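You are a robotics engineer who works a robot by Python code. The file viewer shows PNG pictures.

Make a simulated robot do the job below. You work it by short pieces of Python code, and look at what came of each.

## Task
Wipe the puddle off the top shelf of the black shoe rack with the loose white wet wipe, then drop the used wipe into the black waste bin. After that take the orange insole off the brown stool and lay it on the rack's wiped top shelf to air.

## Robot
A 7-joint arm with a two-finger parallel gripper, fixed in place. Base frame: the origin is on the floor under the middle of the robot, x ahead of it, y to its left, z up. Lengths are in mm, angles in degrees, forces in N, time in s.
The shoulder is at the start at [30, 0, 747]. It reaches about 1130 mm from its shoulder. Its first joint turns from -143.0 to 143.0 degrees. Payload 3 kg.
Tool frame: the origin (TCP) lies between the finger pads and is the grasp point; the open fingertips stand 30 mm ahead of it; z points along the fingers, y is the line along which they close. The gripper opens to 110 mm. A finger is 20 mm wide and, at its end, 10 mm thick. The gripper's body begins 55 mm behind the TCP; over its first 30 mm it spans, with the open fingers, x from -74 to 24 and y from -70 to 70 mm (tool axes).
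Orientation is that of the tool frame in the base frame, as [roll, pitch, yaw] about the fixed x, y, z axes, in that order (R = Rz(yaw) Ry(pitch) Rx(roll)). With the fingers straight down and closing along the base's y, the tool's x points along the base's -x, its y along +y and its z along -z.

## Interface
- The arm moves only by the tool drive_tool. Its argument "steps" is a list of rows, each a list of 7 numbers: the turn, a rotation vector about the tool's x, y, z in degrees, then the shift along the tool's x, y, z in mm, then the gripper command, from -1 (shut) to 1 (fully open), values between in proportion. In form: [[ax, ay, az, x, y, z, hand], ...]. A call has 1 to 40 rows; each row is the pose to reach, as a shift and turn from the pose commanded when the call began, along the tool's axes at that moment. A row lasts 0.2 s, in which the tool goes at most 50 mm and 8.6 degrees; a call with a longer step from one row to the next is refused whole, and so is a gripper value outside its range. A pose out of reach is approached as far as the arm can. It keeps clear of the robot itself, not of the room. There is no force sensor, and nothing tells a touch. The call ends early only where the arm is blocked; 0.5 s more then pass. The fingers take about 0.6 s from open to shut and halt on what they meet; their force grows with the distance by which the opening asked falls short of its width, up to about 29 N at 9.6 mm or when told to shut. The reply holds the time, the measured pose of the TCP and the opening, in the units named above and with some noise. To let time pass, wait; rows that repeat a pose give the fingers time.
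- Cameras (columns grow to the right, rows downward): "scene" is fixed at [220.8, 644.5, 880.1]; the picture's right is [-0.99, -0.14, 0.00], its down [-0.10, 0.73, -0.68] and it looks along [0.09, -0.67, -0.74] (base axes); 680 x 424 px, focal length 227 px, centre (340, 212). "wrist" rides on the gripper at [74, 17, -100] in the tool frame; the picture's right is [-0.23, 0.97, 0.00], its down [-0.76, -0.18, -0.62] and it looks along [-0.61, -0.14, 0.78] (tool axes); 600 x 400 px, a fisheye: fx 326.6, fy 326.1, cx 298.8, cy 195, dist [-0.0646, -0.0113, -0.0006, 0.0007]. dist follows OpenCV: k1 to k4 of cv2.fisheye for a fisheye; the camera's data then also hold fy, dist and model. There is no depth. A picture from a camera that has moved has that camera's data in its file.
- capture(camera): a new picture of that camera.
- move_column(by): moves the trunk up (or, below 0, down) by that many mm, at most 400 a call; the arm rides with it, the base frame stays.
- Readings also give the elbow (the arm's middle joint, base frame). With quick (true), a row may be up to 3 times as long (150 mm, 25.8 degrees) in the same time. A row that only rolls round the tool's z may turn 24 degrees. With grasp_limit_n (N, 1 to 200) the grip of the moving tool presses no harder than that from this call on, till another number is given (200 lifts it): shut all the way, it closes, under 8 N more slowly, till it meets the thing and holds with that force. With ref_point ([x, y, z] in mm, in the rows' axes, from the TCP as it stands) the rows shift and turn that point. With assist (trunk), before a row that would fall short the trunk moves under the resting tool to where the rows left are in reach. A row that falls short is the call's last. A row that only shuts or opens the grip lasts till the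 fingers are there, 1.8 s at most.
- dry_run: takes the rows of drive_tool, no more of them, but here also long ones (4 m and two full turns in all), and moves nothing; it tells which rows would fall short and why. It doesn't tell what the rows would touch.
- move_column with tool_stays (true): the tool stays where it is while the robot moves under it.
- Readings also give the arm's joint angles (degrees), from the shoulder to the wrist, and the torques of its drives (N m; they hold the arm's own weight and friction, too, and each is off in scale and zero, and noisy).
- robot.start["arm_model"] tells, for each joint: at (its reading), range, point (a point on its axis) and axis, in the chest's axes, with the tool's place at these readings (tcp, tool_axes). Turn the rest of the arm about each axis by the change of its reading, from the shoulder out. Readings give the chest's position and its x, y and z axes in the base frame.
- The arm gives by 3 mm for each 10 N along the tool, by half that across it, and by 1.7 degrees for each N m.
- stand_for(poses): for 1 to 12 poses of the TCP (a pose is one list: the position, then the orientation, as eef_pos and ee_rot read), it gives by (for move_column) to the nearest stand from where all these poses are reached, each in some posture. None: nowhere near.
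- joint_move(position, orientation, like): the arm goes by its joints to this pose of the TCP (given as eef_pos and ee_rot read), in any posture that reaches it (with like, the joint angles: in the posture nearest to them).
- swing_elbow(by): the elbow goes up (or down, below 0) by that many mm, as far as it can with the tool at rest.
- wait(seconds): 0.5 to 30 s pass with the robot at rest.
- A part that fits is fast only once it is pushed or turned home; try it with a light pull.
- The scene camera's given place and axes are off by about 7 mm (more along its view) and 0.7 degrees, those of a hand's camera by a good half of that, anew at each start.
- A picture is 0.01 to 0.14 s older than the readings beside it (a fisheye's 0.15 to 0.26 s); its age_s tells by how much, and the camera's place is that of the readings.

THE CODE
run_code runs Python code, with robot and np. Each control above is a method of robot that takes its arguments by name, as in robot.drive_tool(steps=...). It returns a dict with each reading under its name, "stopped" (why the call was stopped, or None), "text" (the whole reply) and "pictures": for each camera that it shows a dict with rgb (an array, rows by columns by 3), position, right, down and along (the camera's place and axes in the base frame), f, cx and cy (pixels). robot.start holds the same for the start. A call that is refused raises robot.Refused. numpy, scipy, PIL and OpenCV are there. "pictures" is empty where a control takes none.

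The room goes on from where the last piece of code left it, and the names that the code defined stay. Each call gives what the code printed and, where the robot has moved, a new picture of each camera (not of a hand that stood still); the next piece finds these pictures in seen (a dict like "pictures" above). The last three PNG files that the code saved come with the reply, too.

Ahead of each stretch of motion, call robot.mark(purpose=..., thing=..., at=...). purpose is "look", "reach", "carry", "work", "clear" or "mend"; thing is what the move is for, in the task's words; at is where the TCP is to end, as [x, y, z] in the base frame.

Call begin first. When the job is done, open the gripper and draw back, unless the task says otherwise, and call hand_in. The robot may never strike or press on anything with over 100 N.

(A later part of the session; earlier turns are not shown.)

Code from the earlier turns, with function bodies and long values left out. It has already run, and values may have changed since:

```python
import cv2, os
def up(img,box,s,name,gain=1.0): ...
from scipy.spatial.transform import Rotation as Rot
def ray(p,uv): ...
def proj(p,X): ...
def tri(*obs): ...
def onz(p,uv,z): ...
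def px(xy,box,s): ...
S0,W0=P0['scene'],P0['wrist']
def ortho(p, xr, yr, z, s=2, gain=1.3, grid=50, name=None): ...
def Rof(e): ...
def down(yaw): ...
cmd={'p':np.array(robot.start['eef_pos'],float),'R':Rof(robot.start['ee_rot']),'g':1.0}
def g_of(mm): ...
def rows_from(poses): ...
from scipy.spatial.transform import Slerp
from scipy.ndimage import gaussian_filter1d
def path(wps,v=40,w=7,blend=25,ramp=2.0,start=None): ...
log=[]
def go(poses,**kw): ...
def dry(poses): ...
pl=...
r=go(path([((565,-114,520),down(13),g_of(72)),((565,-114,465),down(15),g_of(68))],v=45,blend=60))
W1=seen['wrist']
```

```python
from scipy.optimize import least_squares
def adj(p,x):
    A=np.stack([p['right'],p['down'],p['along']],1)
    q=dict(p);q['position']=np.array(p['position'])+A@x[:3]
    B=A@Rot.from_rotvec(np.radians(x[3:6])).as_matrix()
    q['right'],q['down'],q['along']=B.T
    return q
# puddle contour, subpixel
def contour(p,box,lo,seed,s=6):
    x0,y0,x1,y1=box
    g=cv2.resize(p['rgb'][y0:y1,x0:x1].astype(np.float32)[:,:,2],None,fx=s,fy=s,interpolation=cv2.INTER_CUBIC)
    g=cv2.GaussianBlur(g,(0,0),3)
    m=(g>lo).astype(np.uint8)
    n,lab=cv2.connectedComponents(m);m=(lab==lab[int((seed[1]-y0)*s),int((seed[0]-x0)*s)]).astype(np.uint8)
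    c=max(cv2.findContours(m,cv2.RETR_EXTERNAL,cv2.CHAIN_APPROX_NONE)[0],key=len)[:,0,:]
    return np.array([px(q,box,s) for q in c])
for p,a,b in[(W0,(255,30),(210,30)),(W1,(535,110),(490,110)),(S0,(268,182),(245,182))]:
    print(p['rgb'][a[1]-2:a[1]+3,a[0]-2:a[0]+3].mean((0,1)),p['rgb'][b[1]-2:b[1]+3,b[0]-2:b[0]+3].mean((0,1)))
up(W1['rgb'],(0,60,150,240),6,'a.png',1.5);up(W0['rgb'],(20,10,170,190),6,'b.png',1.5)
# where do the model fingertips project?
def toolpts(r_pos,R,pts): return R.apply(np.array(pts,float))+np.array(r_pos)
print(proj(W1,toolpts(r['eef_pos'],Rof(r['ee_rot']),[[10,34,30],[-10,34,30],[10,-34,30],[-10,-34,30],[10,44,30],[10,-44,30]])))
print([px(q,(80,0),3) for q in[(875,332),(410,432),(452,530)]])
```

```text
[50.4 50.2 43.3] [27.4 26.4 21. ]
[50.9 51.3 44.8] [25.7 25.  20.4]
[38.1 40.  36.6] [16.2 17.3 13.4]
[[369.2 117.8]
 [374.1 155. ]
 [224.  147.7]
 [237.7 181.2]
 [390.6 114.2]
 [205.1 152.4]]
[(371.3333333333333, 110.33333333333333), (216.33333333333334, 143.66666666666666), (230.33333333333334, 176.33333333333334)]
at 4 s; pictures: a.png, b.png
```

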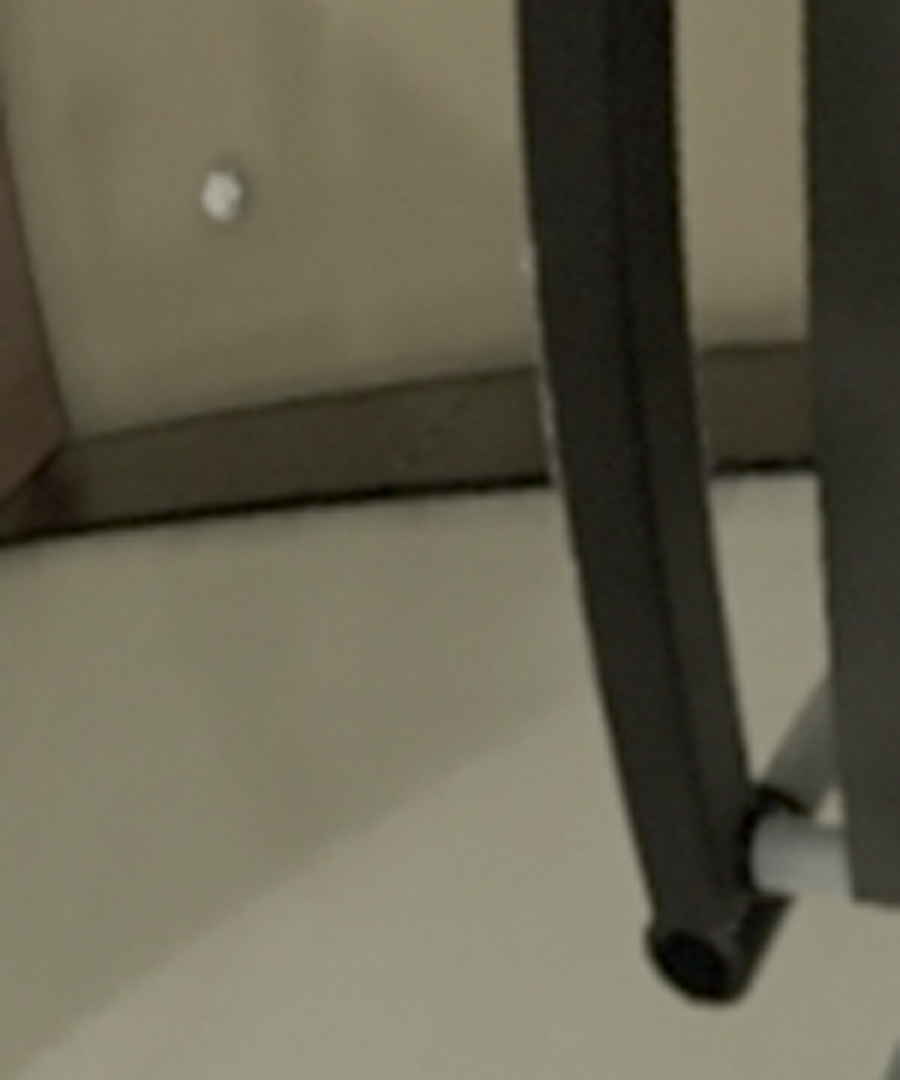

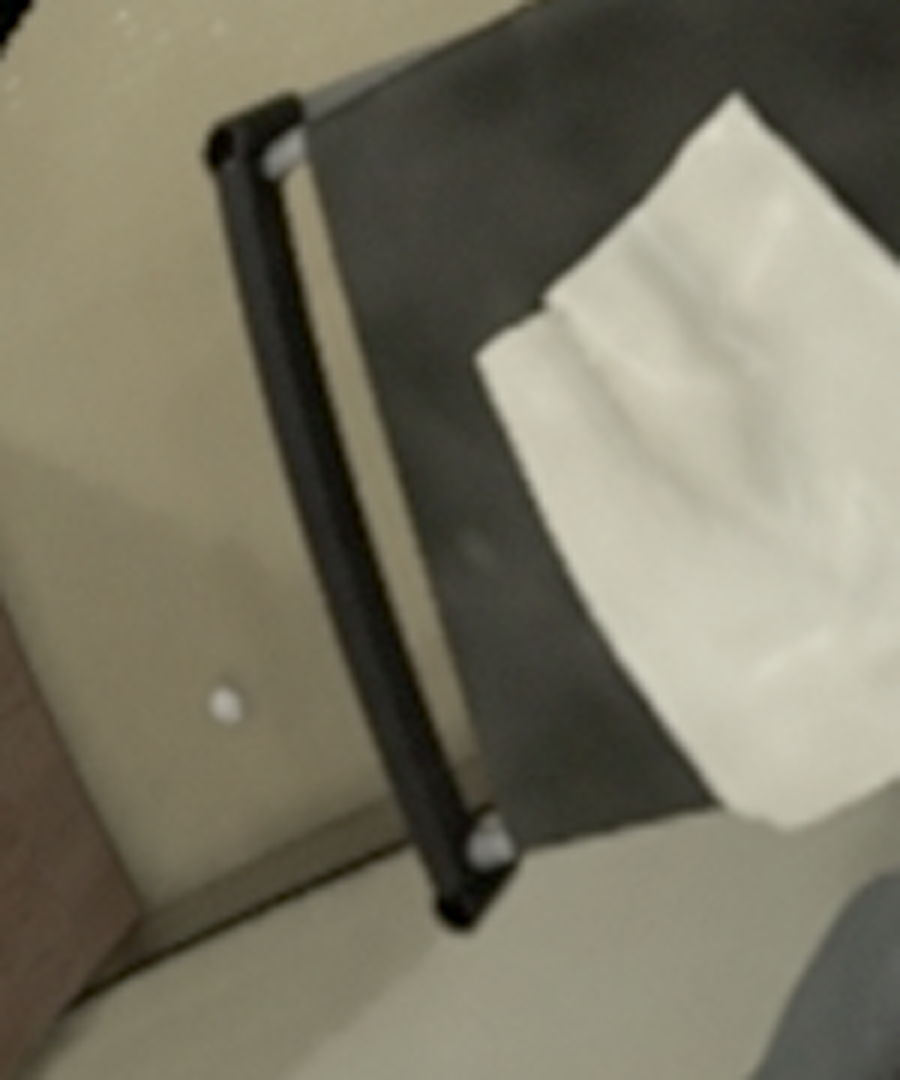

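```python
from scipy.spatial import cKDTree
c0=contour(W0,(210,0,310,75),32,(255,30));c0=c0[c0[:,1]>1.5][::25]
c1=contour(W1,(490,40,590,175),32.5,(535,110))
cs=contour(S0,(245,165,295,200),26,(268,182))[::15]
A0=lambda q:px(q,(0,0),3); B0=lambda q:px(q,(20,10),6); A1=lambda q:px(q,(80,0),3); B1=lambda q:px(q,(0,60),6); AS=lambda q:px(q,(170,100),6)
feat={'C':{'W0':B0((474,354)),'W1':A1((341,101)),'S':AS((762,255))},
 'B':{'W0':B0((738,90)),'S':AS((767,345))},'A':{'W0':A0((642,324)),'S':AS((483,381))},
 'spot':{'W0':B0((225,705)),'W1':B1((222,195))},
 'post':{'W0':B0((457,912)),'W1':B1((695,962)),'S':AS((595,165))},
 'cab':{'W0':B0((140,915)),'W1':B1((68,440))},
 'smudge':{'W0':B0((475,552)),'W1':A1((243,328))},
 'smudge2':{'W0':A0((563,35)),'W1':A1((1175,72)),'S':AS((718,410))},
 'postfr':{'W0':B0((219,150)),'S':AS((922,213))},
 'postnw':{'W0':A0((1242,349)),'W1':A1((1478,750)),'S':AS((88,712))}}
cams={'W0':W0,'W1':W1,'S':S0}
fing=[('W0',109.8,(1,1),A0((1250,312))),('W0',109.8,(-1,1),A0((1257,428))),('W0',109.8,(1,-1),A0((533,463))),('W0',109.8,(-1,-1),A0((579,553))),
('W1',68,(1,1),A1((875,332))),('W1',68,(1,-1),A1((410,432))),('W1',68,(-1,-1),A1((452,530)))]
poses={'W0':(robot.start['eef_pos'],Rof(robot.start['ee_rot'])),'W1':(r['eef_pos'],Rof(r['ee_rot']))}
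names=list(feat)
X0=np.array([tri(*[(cams[c],uv) for c,uv in feat[n].items()])[0] for n in names])
def res(x,usef=True):
    C={'W0':adj(W0,x[:6]),'W1':adj(W1,x[:6]),'S':adj(S0,x[6:12])}
    z=x[12];out=[x[:3]/2.5,x[3:6]/0.3,x[6:9]/5,x[9:12]/0.5,[x[13]/3,(x[14]-10)/1.5,(x[15]-30)/1.0]]
    X=x[16:].reshape(-1,3)
    for n,Xi in zip(names,X):
        for c,uv in feat[n].items(): out.append((proj(C[c],Xi)[0]-uv)/(1.0 if 'smudge' in n else 0.6))
        if n=='cab' : out.append([Xi[2]/3])
        if 'smudge' in n: out.append([(Xi[2]-z)/1])
    Q=np.array([onz(C['W1'],u,z)[:2] for u in c1[::4]]);T=cKDTree(Q)
    for c,cc,sg in(('W0',c0,1.5),('S',cs,4)):
        out.append(T.query(np.array([onz(C[c],u,z)[:2] for u in cc]))[0]/sg)
    if usef:
        for c,o,(sx,sy),uv in fing:
            out.append((proj(C[c],toolpts(*poses[c],[[sx*x[14],sy*(o+x[13])/2,x[15]]]))[0]-uv)/1.2)
    return np.concatenate(out)
for usef in(False,True):
    x0=np.r_[np.zeros(12),373,0,10,30,X0.ravel()]
    sol=least_squares(res,x0,args=(usef,),loss='soft_l1',max_nfev=25)
    cov=np.linalg.inv(sol.jac.T@sol.jac)
    with np.printoptions(precision=2):
        print(sol.cost,sol.x[:16],'sd z',np.sqrt(cov[12,12]))
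    print(dict(zip(names,sol.x[16:].reshape(-1,3))))
```

```text
8.998740320526492 [  1.38   1.21   0.13  -0.16  -0.11  -0.27   1.69   1.92   2.54   0.07
  -0.    -0.57 372.3   -0.    10.    30.  ] sd z 2.6996792430105145
{'C': array([ 519.5, -180.5,  374.2]), 'B': array([487. , -77.6, 371.3]), 'A': array([653.2, -16.1, 368.9]), 'spot': array([ 642.4, -752.2,    7.5]), 'post': array([ 676.5, -280.4,  377.8]), 'cab': array([ 744.8, -951.2,    0.2]), 'smudge': array([ 572.3, -210.1,  372.2]), 'smudge2': array([497. ,  -5.2, 372.2]), 'postfr': array([ 415.6, -241.5,  381.6]), 'postnw': array([726.6, 277.4, 374. ])}
12.204713571108481 [  1.86   2.03   3.75  -0.19  -0.1   -0.17   0.21   1.8    3.76  -0.03
  -0.1   -0.54 370.65   3.47   9.75  29.77] sd z 2.290777652013834
{'C': array([ 522.3, -179.5,  372.5]), 'B': array([489.9, -76.9, 369.5]), 'A': array([656. , -15.7, 367.3]), 'spot': array([ 644.8, -752. ,    3.8]), 'post': array([ 678.8, -279.6,  375.8]), 'cab': array([ 745.5, -945.9,    0.1]), 'smudge': array([ 574.8, -209. ,  370.5]), 'smudge2': array([500. ,  -4.6, 370.5]), 'postfr': array([ 418.5, -240.3,  379.6]), 'postnw': array([729.9, 277.4, 372.4])}
at 4 s; pictures: none, as the robot has not moved
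```

```python
cal=sol.x.copy()
WC=lambda p:adj(p,cal[:6]); SC=lambda p:adj(p,cal[6:12])
r=go(path([((568,-114,400),down(15),g_of(68))],v=22,ramp=2))
```

```text
t 5.1 pos [565.0, -115.0, 400.6] rot [180.0, -0.1, -164.8] open 68.0 err [-3.  -1.   0.6] stopped None
   q [8.1, 26.8, 3.6, 20.1, -4.0, 6.4, -26.6] tq [0.98, -18.97, 0.63, -0.04, -0.03, 0.15, -0.15] elbow [499.5, -102.7, 866.6] chest [0.6, -1.0, 829.5]
at 5 s; pictures: scene, wrist
```

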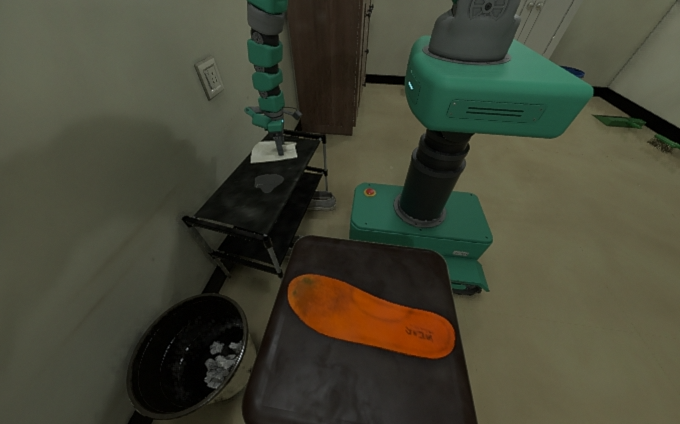

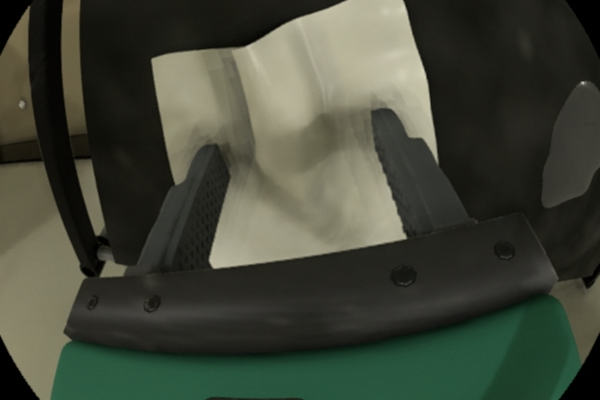

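```python
W2=seen['wrist'];r2=r
up(W2['rgb'],(130,0,470,270),4,'a.png',1.0)
up(W2['rgb'],(0,40,200,300),4,'b.png',1.6)
up(W2['rgb'],(420,0,600,290),4,'c.png',1.6)
```

```text
at 5 s; pictures: a.png, b.png, c.png
```

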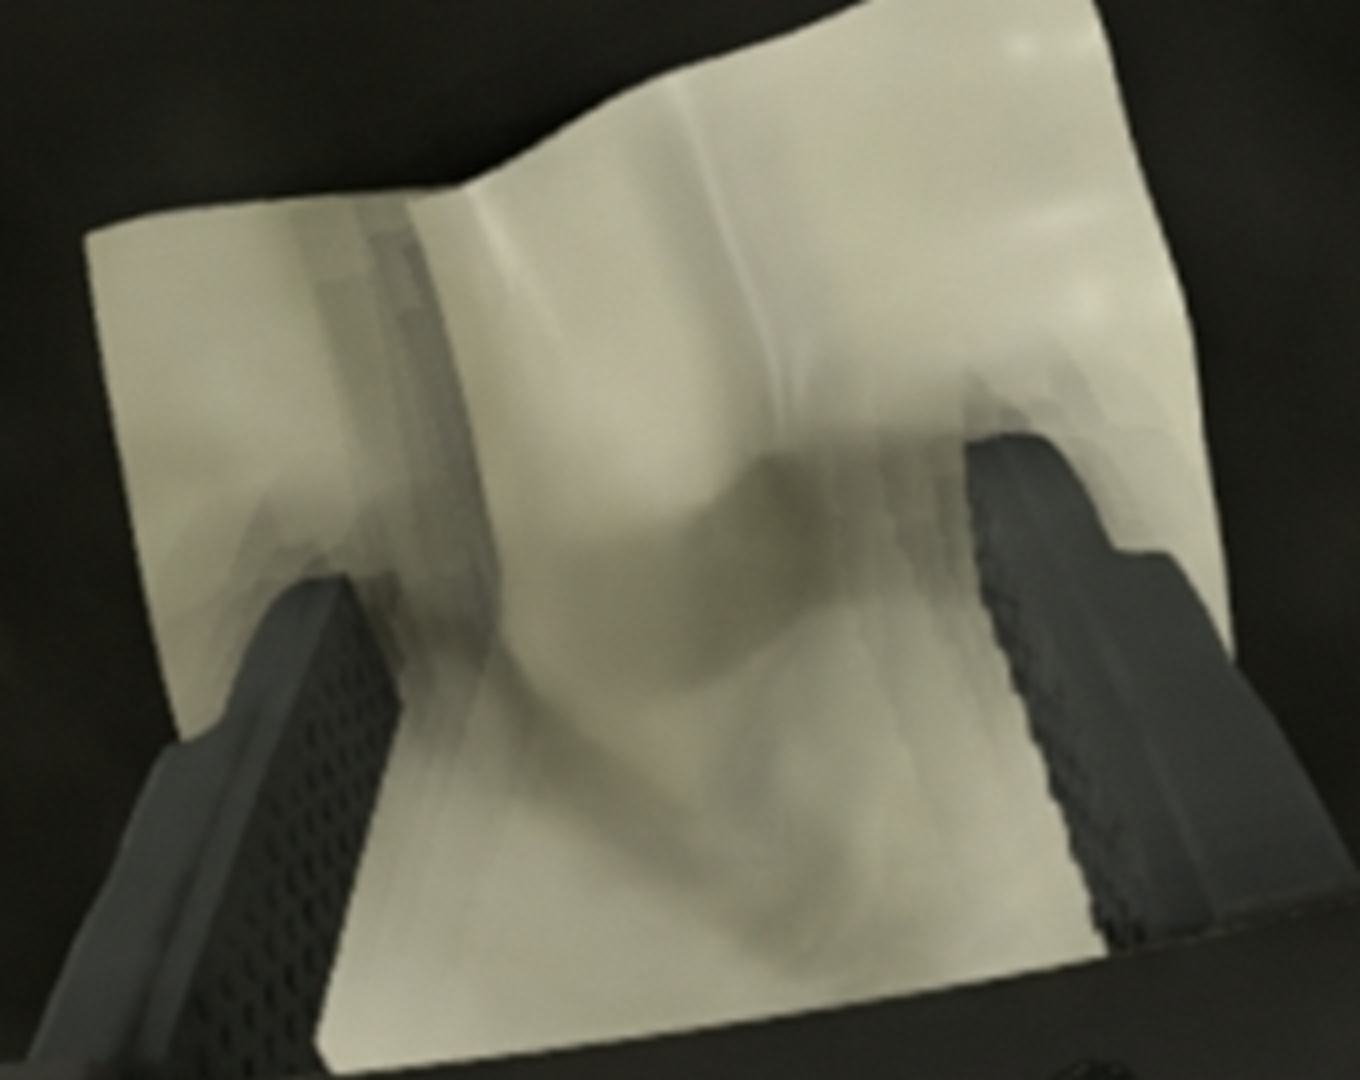

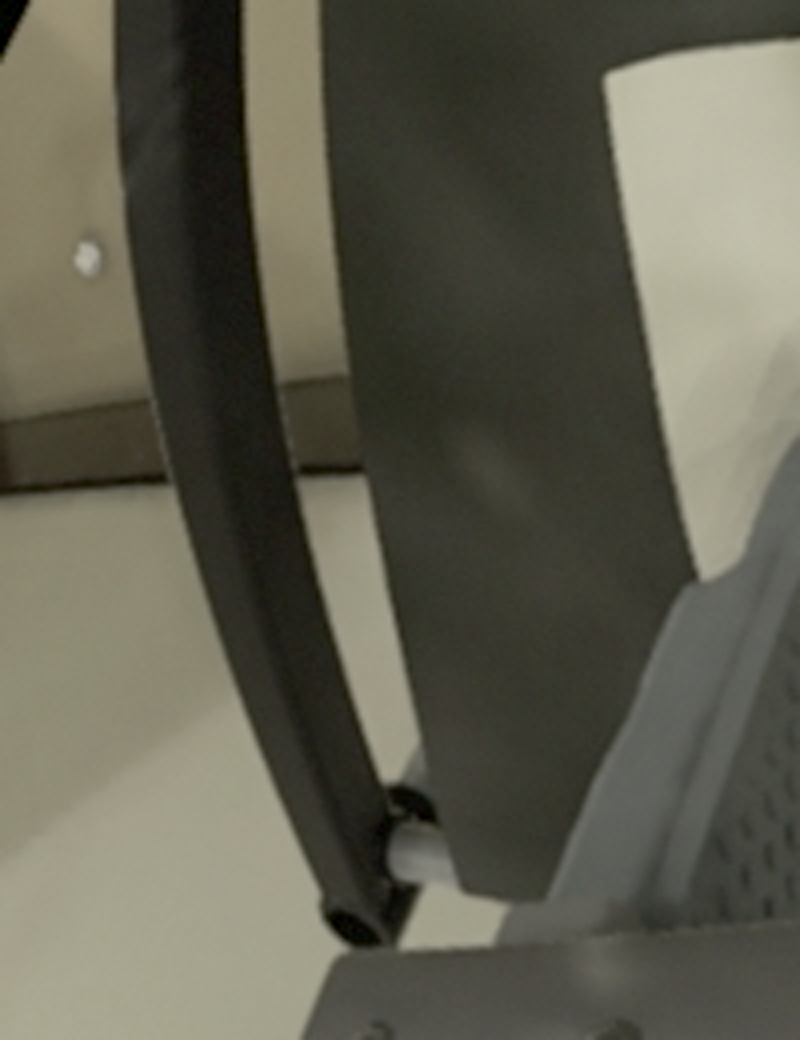

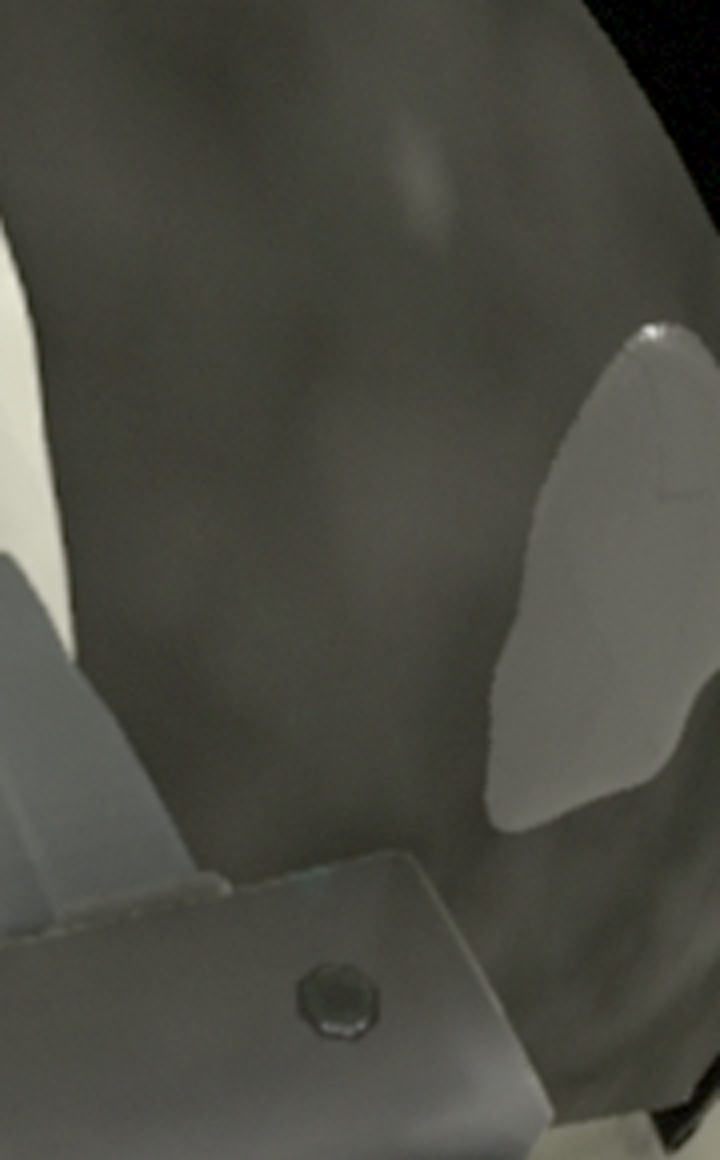

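```python
c2=contour(W2,(530,70,600,220),36,(575,150));c2=c2[c2[:,0]<597][::12]
for z in np.arange(365,376,1.):
    Q=np.array([onz(WC(W1),u,z)[:2] for u in c1[::2]]);T=cKDTree(Q)
    d2=T.query(np.array([onz(WC(W2),u,z)[:2] for u in c2]))[0];d0=T.query(np.array([onz(WC(W0),u,z)[:2] for u in c0]))[0]
    print(z,round(np.median(d2),2),round(d2.mean(),2),round(d0.mean(),2))
print(tri((WC(W1),feat['smudge']['W1']),(WC(W2),px((492,472),(0,40),4)),(WC(W0),feat['smudge']['W0'])))
print(tri((WC(W1),feat['smudge2']['W1']),(WC(W2),px((424,185),(420,0),4)),(WC(W0),feat['smudge2']['W0'])))
print(tri((WC(W1),feat['C']['W1']),(WC(W2),px((83,235),(130,0),4))))
print(tri((WC(W1),feat['post']['W1']),(WC(W2),px((350,925),(0,40),4)),(WC(W0),feat['post']['W0'])))
Q=np.array([onz(WC(W1),u,370)[:2] for u in c1[::2]]);print(Q.min(0),Q.max(0),Q.mean(0));PUD=Q
```

```text
365.0 1.32 1.18 4.98
366.0 1.61 1.4 4.1
367.0 1.87 1.69 3.21
368.0 2.12 1.99 2.31
369.0 2.38 2.29 1.42
370.0 2.7 2.6 0.63
371.0 2.97 2.92 0.52
372.0 3.32 3.23 1.3
373.0 3.67 3.54 2.16
374.0 3.95 3.84 3.06
375.0 4.27 4.16 3.97
(array([ 576. , -208.2,  369.7]), array([1.6, 2.2, 0.9]))
(array([500.5,  -4.7, 369. ]), array([0.8, 1.4, 0.9]))
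(array([ 524.3, -181.1,  366.5]), array([1.1, 1.1]))
(array([ 679.3, -279.8,  375. ]), array([0.6, 0.1, 0.5]))
[499.9  35.6] [602.1 135.9] [550.   76.9]
at 5 s; pictures: none, as the robot has not moved
```

```python
p=np.array([568,-114,397.5])
ps=[(p,down(15),g_of(o)) for o in(68,60,45,30,15,0,0)]
r=go(ps)
```

```text
t 7.7 pos [566.5, -116.2, 400.5] rot [180.0, 0.1, -164.8] open 1.9 err [-1.5 -2.2  3. ] stopped None
   q [8.0, 26.9, 3.8, 20.1, -3.7, 6.3, -27.2] tq [1.74, -17.67, 0.75, 0.11, -0.08, 0.01, -0.18] elbow [500.9, -101.3, 866.6] chest [0.6, -1.0, 829.5]
at 8 s; pictures: scene, wrist
```

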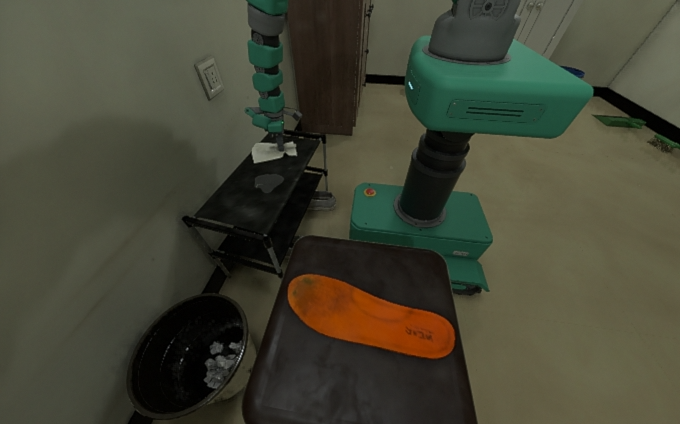

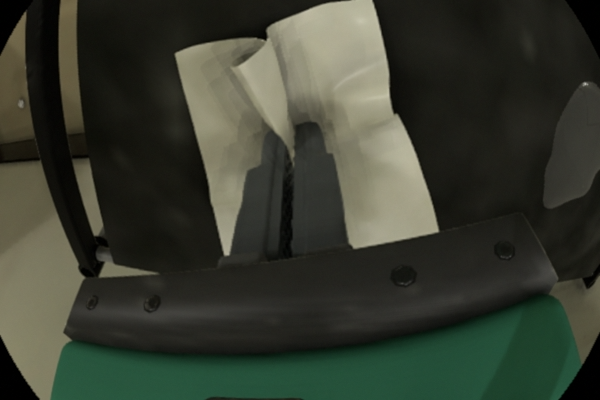

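```python
W3=seen['wrist']
robot.mark(purpose='work',thing='puddle on the top shelf, wiped with the wet wipe',at=[553,150,399.5])
ps=path([((562,-80,401.5),down(11),-1),((550,-10,400),down(2),-1),((550,40,399),down(0),-1),((553,150,399),down(0),-1)],v=16,blend=15,ramp=2)
print(len(ps))
r=go(ps)
```

```text
19
t 11.9 pos [552.9, 149.5, 399.7] rot [-179.9, -0.1, 179.9] open 1.9 err [-0.1 -0.5  0.7] stopped None
   q [-6.4, 26.8, -8.7, 20.2, 9.1, 6.2, 15.0] tq [1.26, -17.05, 0.37, -0.81, -0.05, 0.14, -0.01] elbow [487.0, 129.8, 864.5] chest [0.6, -1.0, 829.5]
at 12 s; pictures: scene, wrist
```

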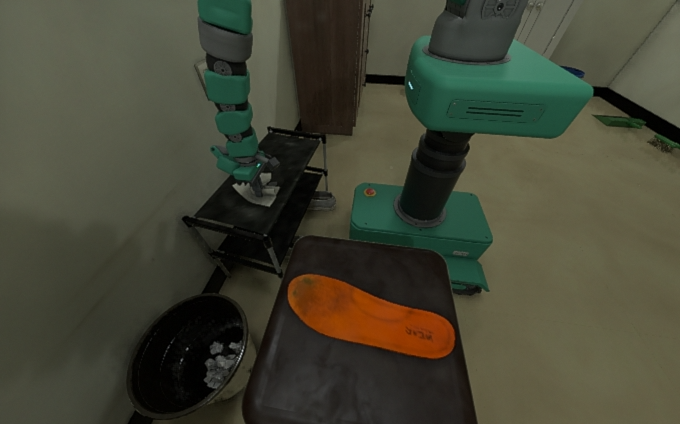

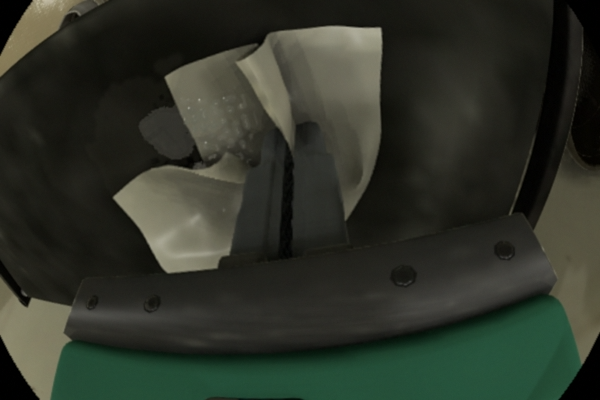

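```python
W4=seen['wrist'];S4=seen['scene']
up(W4['rgb'],(60,0,420,290),4,'a.png',1.6)
ortho(WC(W4),(440,720),(-60,300),370,3,gain=1.7,name='b.png')
up(S4['rgb'],(170,100,350,300),6,'c.png',1.5)
```

```text
at 12 s; pictures: a.png, b.png, c.png
```

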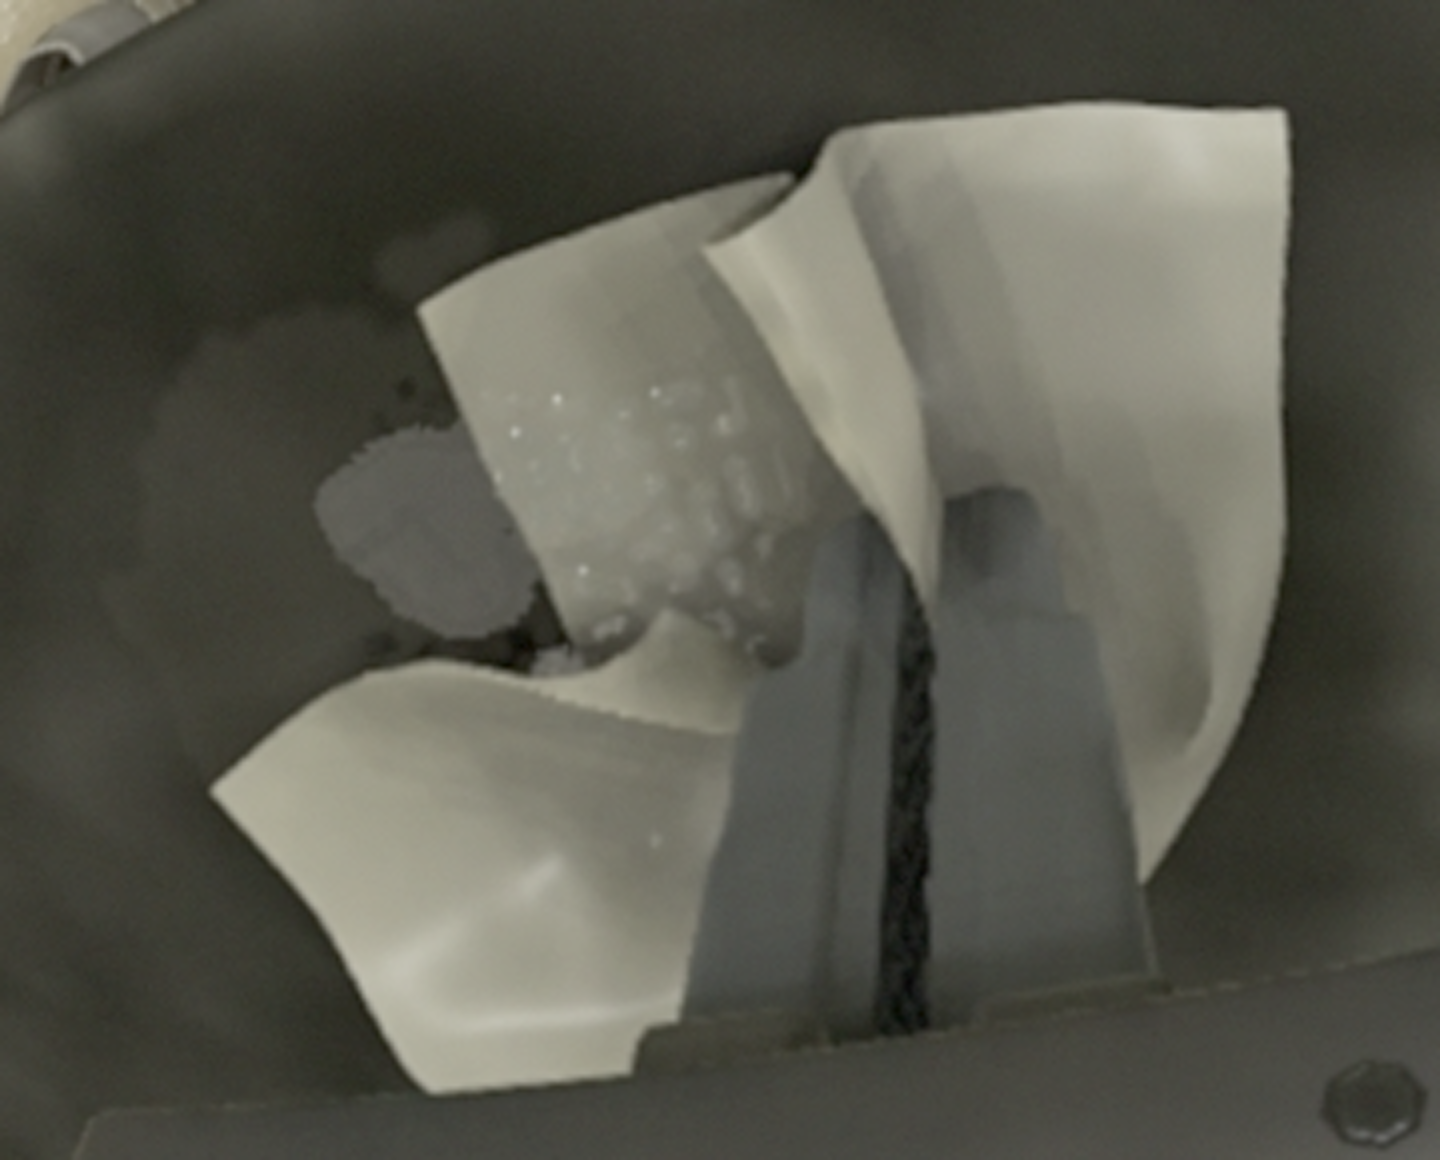

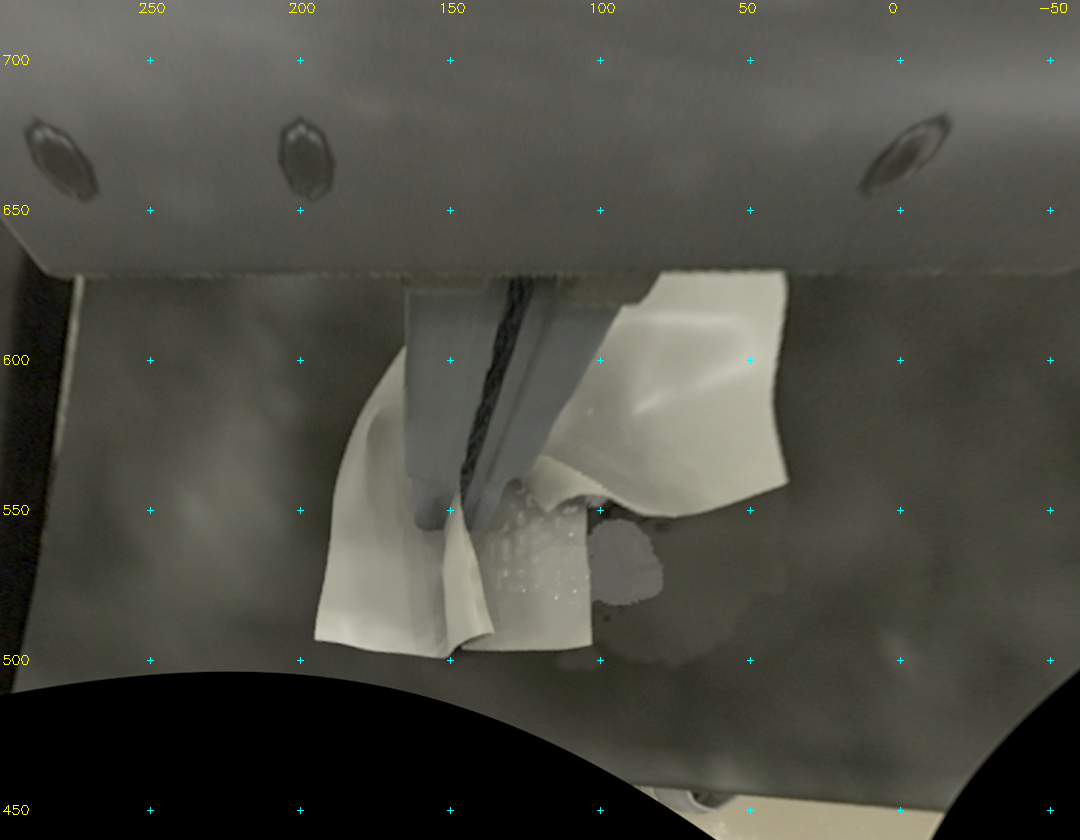

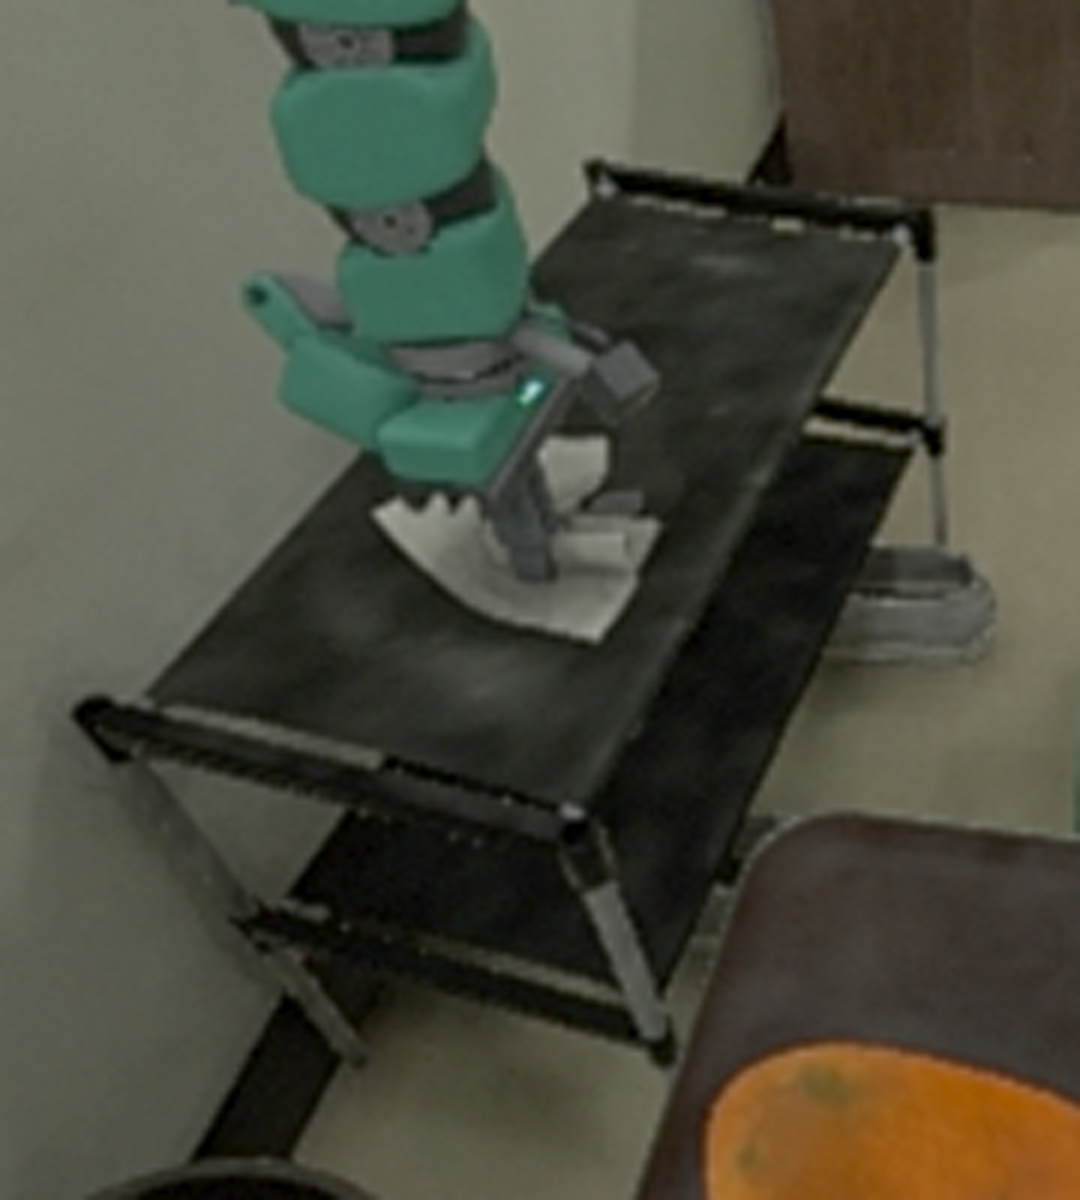

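```python
robot.mark(purpose='work',thing='puddle on the top shelf, wiped with the wet wipe',at=[515,5,399.5])
ps=path([((520,150,399),down(0),-1),((512,100,399),down(0),-1),((515,5,399),down(0),-1)],v=10,blend=20,ramp=2)
print(len(ps))
r=go(ps)
W5=robot.capture(camera='wrist')['pictures']['wrist'];S5=robot.capture(camera='scene')['pictures']['scene']
up(W5['rgb'],(150,0,600,290),3,'a.png',1.6)
ortho(WC(W5),(420,700),(-100,260),370,3,gain=1.7,name='b.png')
up(S5['rgb'],(170,100,350,300),6,'c.png',1.5)
```

```text
20
t 16.0 pos [514.2, 5.3, 401.7] rot [180.0, -0.2, 179.9] open 1.9 err [-0.8  0.3  2.7] stopped None
   q [0.2, 25.4, -0.8, 24.4, 4.3, 2.0, -2.8] tq [1.93, -17.21, 1.77, -0.25, 0.0, 0.21, -0.22] elbow [493.5, 2.9, 877.6] chest [0.6, -1.0, 829.5]
at 16 s; pictures: scene, wrist, a.png, b.png, c.png
```

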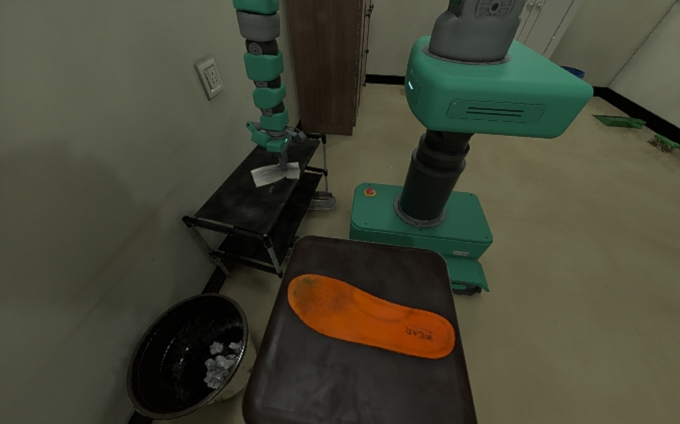

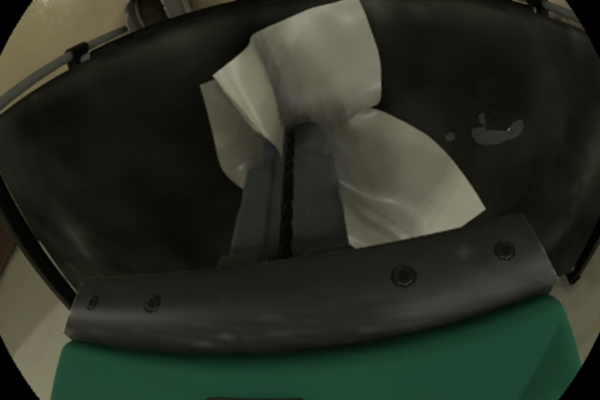

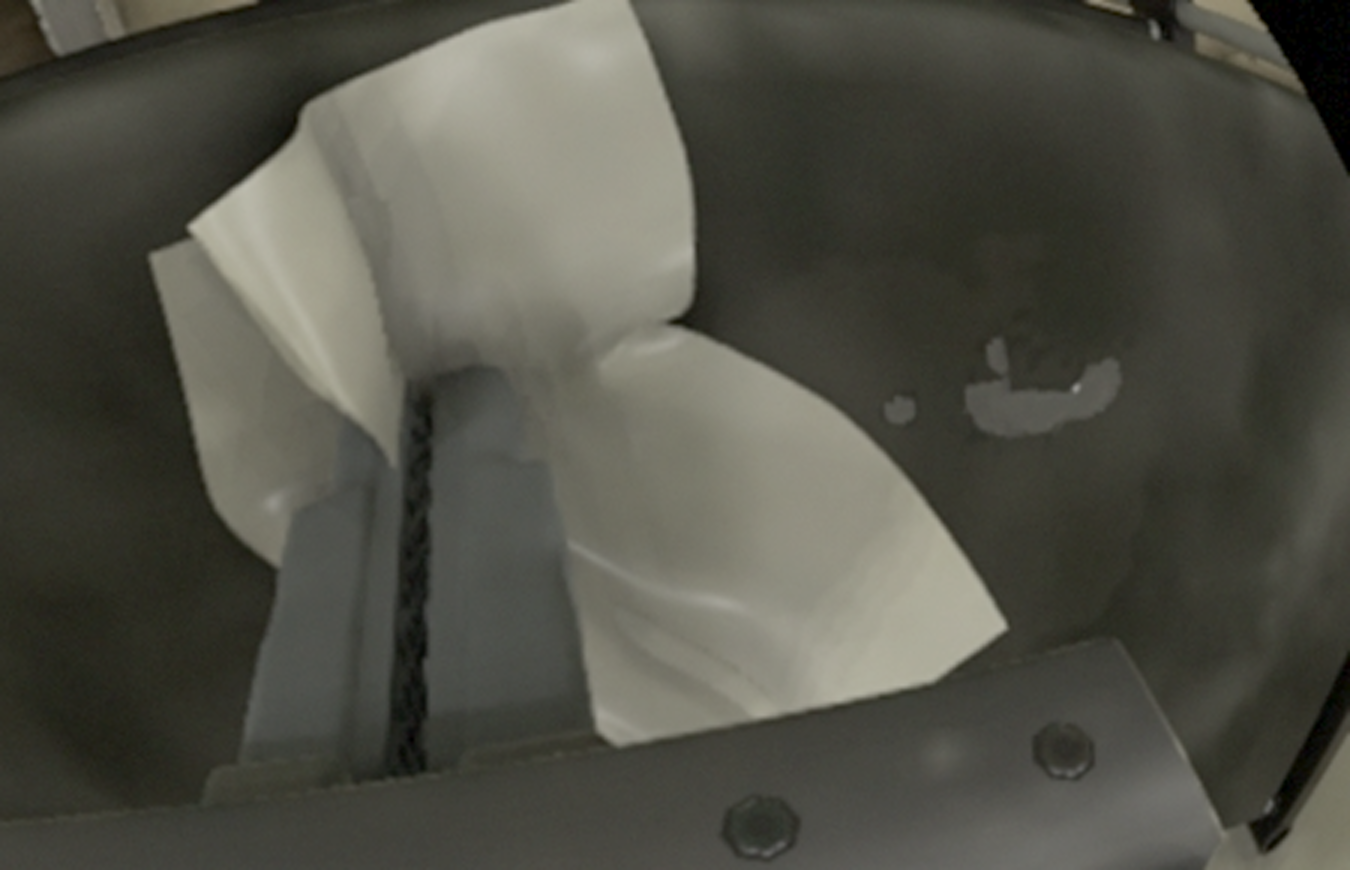

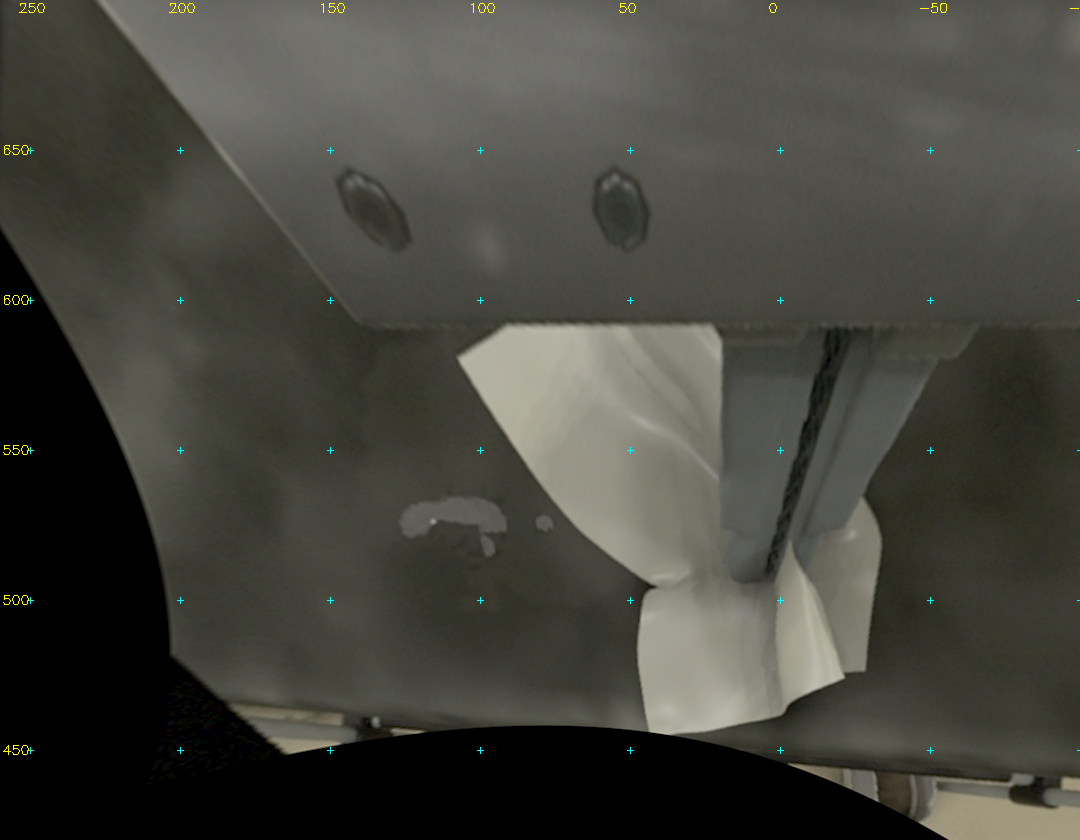

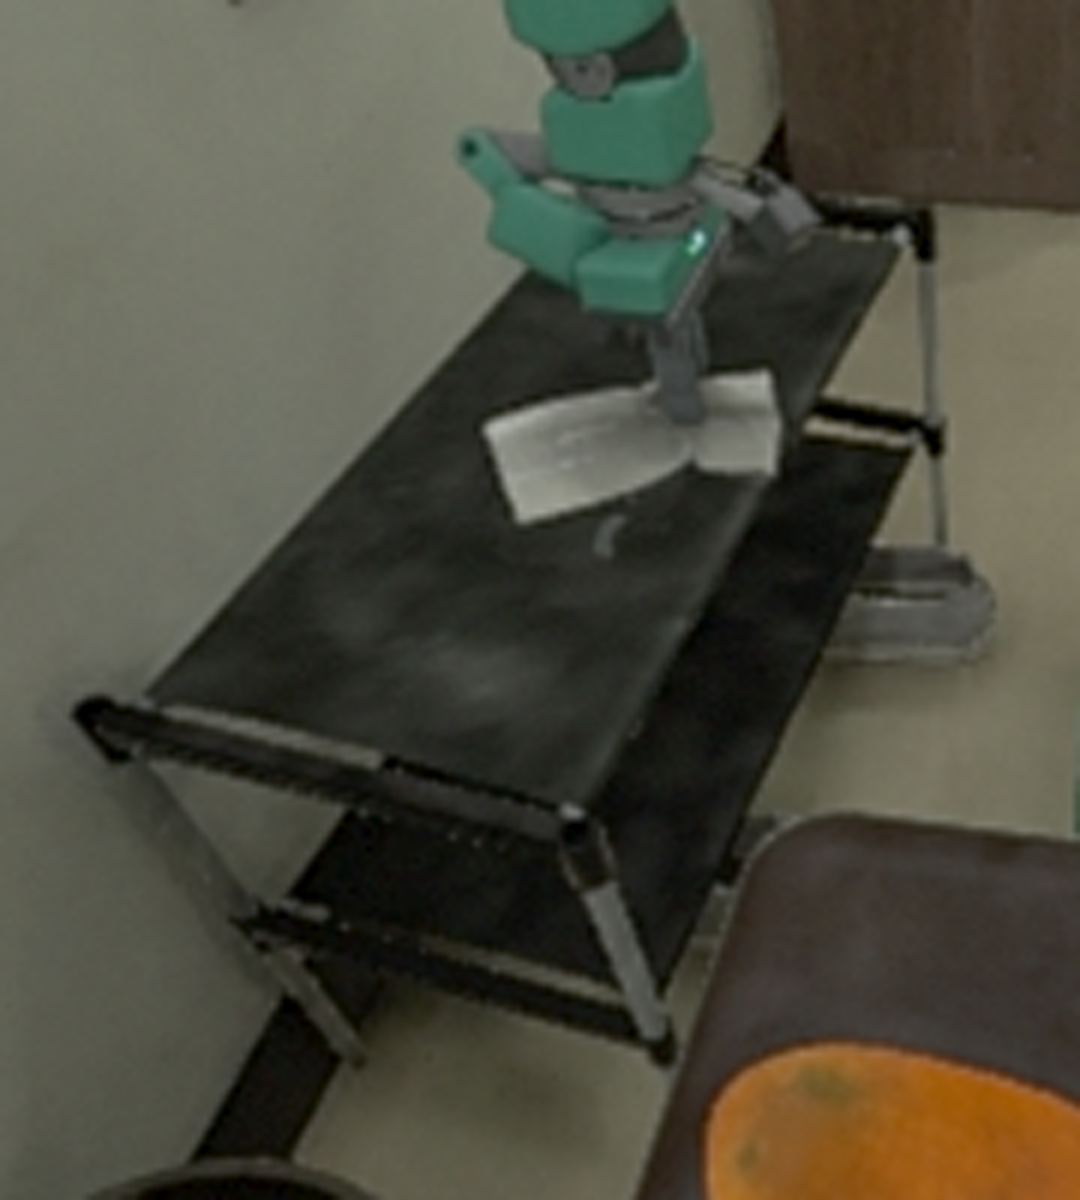

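```python
robot.mark(purpose='work',thing='puddle on the top shelf, wiped with the wet wipe',at=[562,205,400])
ps=path([((558,30,399.5),down(0),-1),((561,70,399.5),down(0),-1),((562,205,399.5),down(0),-1)],v=9,blend=20,ramp=2)
print(len(ps))
r=go(ps)
W6=robot.capture(camera='wrist')['pictures']['wrist'];S6=robot.capture(camera='scene')['pictures']['scene']
up(W6['rgb'],(0,0,450,290),3,'a.png',1.6)
ortho(WC(W6),(420,700),(-60,300),370,3,gain=1.7,name='b.png')
up(S6['rgb'],(170,100,350,300),6,'c.png',1.5)
```

```text
27
t 21.8 pos [560.6, 204.6, 400.0] rot [-179.9, -0.1, 179.9] open 1.9 err [-1.4 -0.4  0.5] stopped None
   q [-8.7, 27.6, -10.5, 18.2, 6.4, 8.1, 23.7] tq [1.05, -16.07, 1.43, -0.01, -0.01, 0.25, -0.22] elbow [483.2, 169.0, 859.8] chest [0.6, -1.0, 829.5]
at 22 s; pictures: scene, wrist, a.png, b.png, c.png
```

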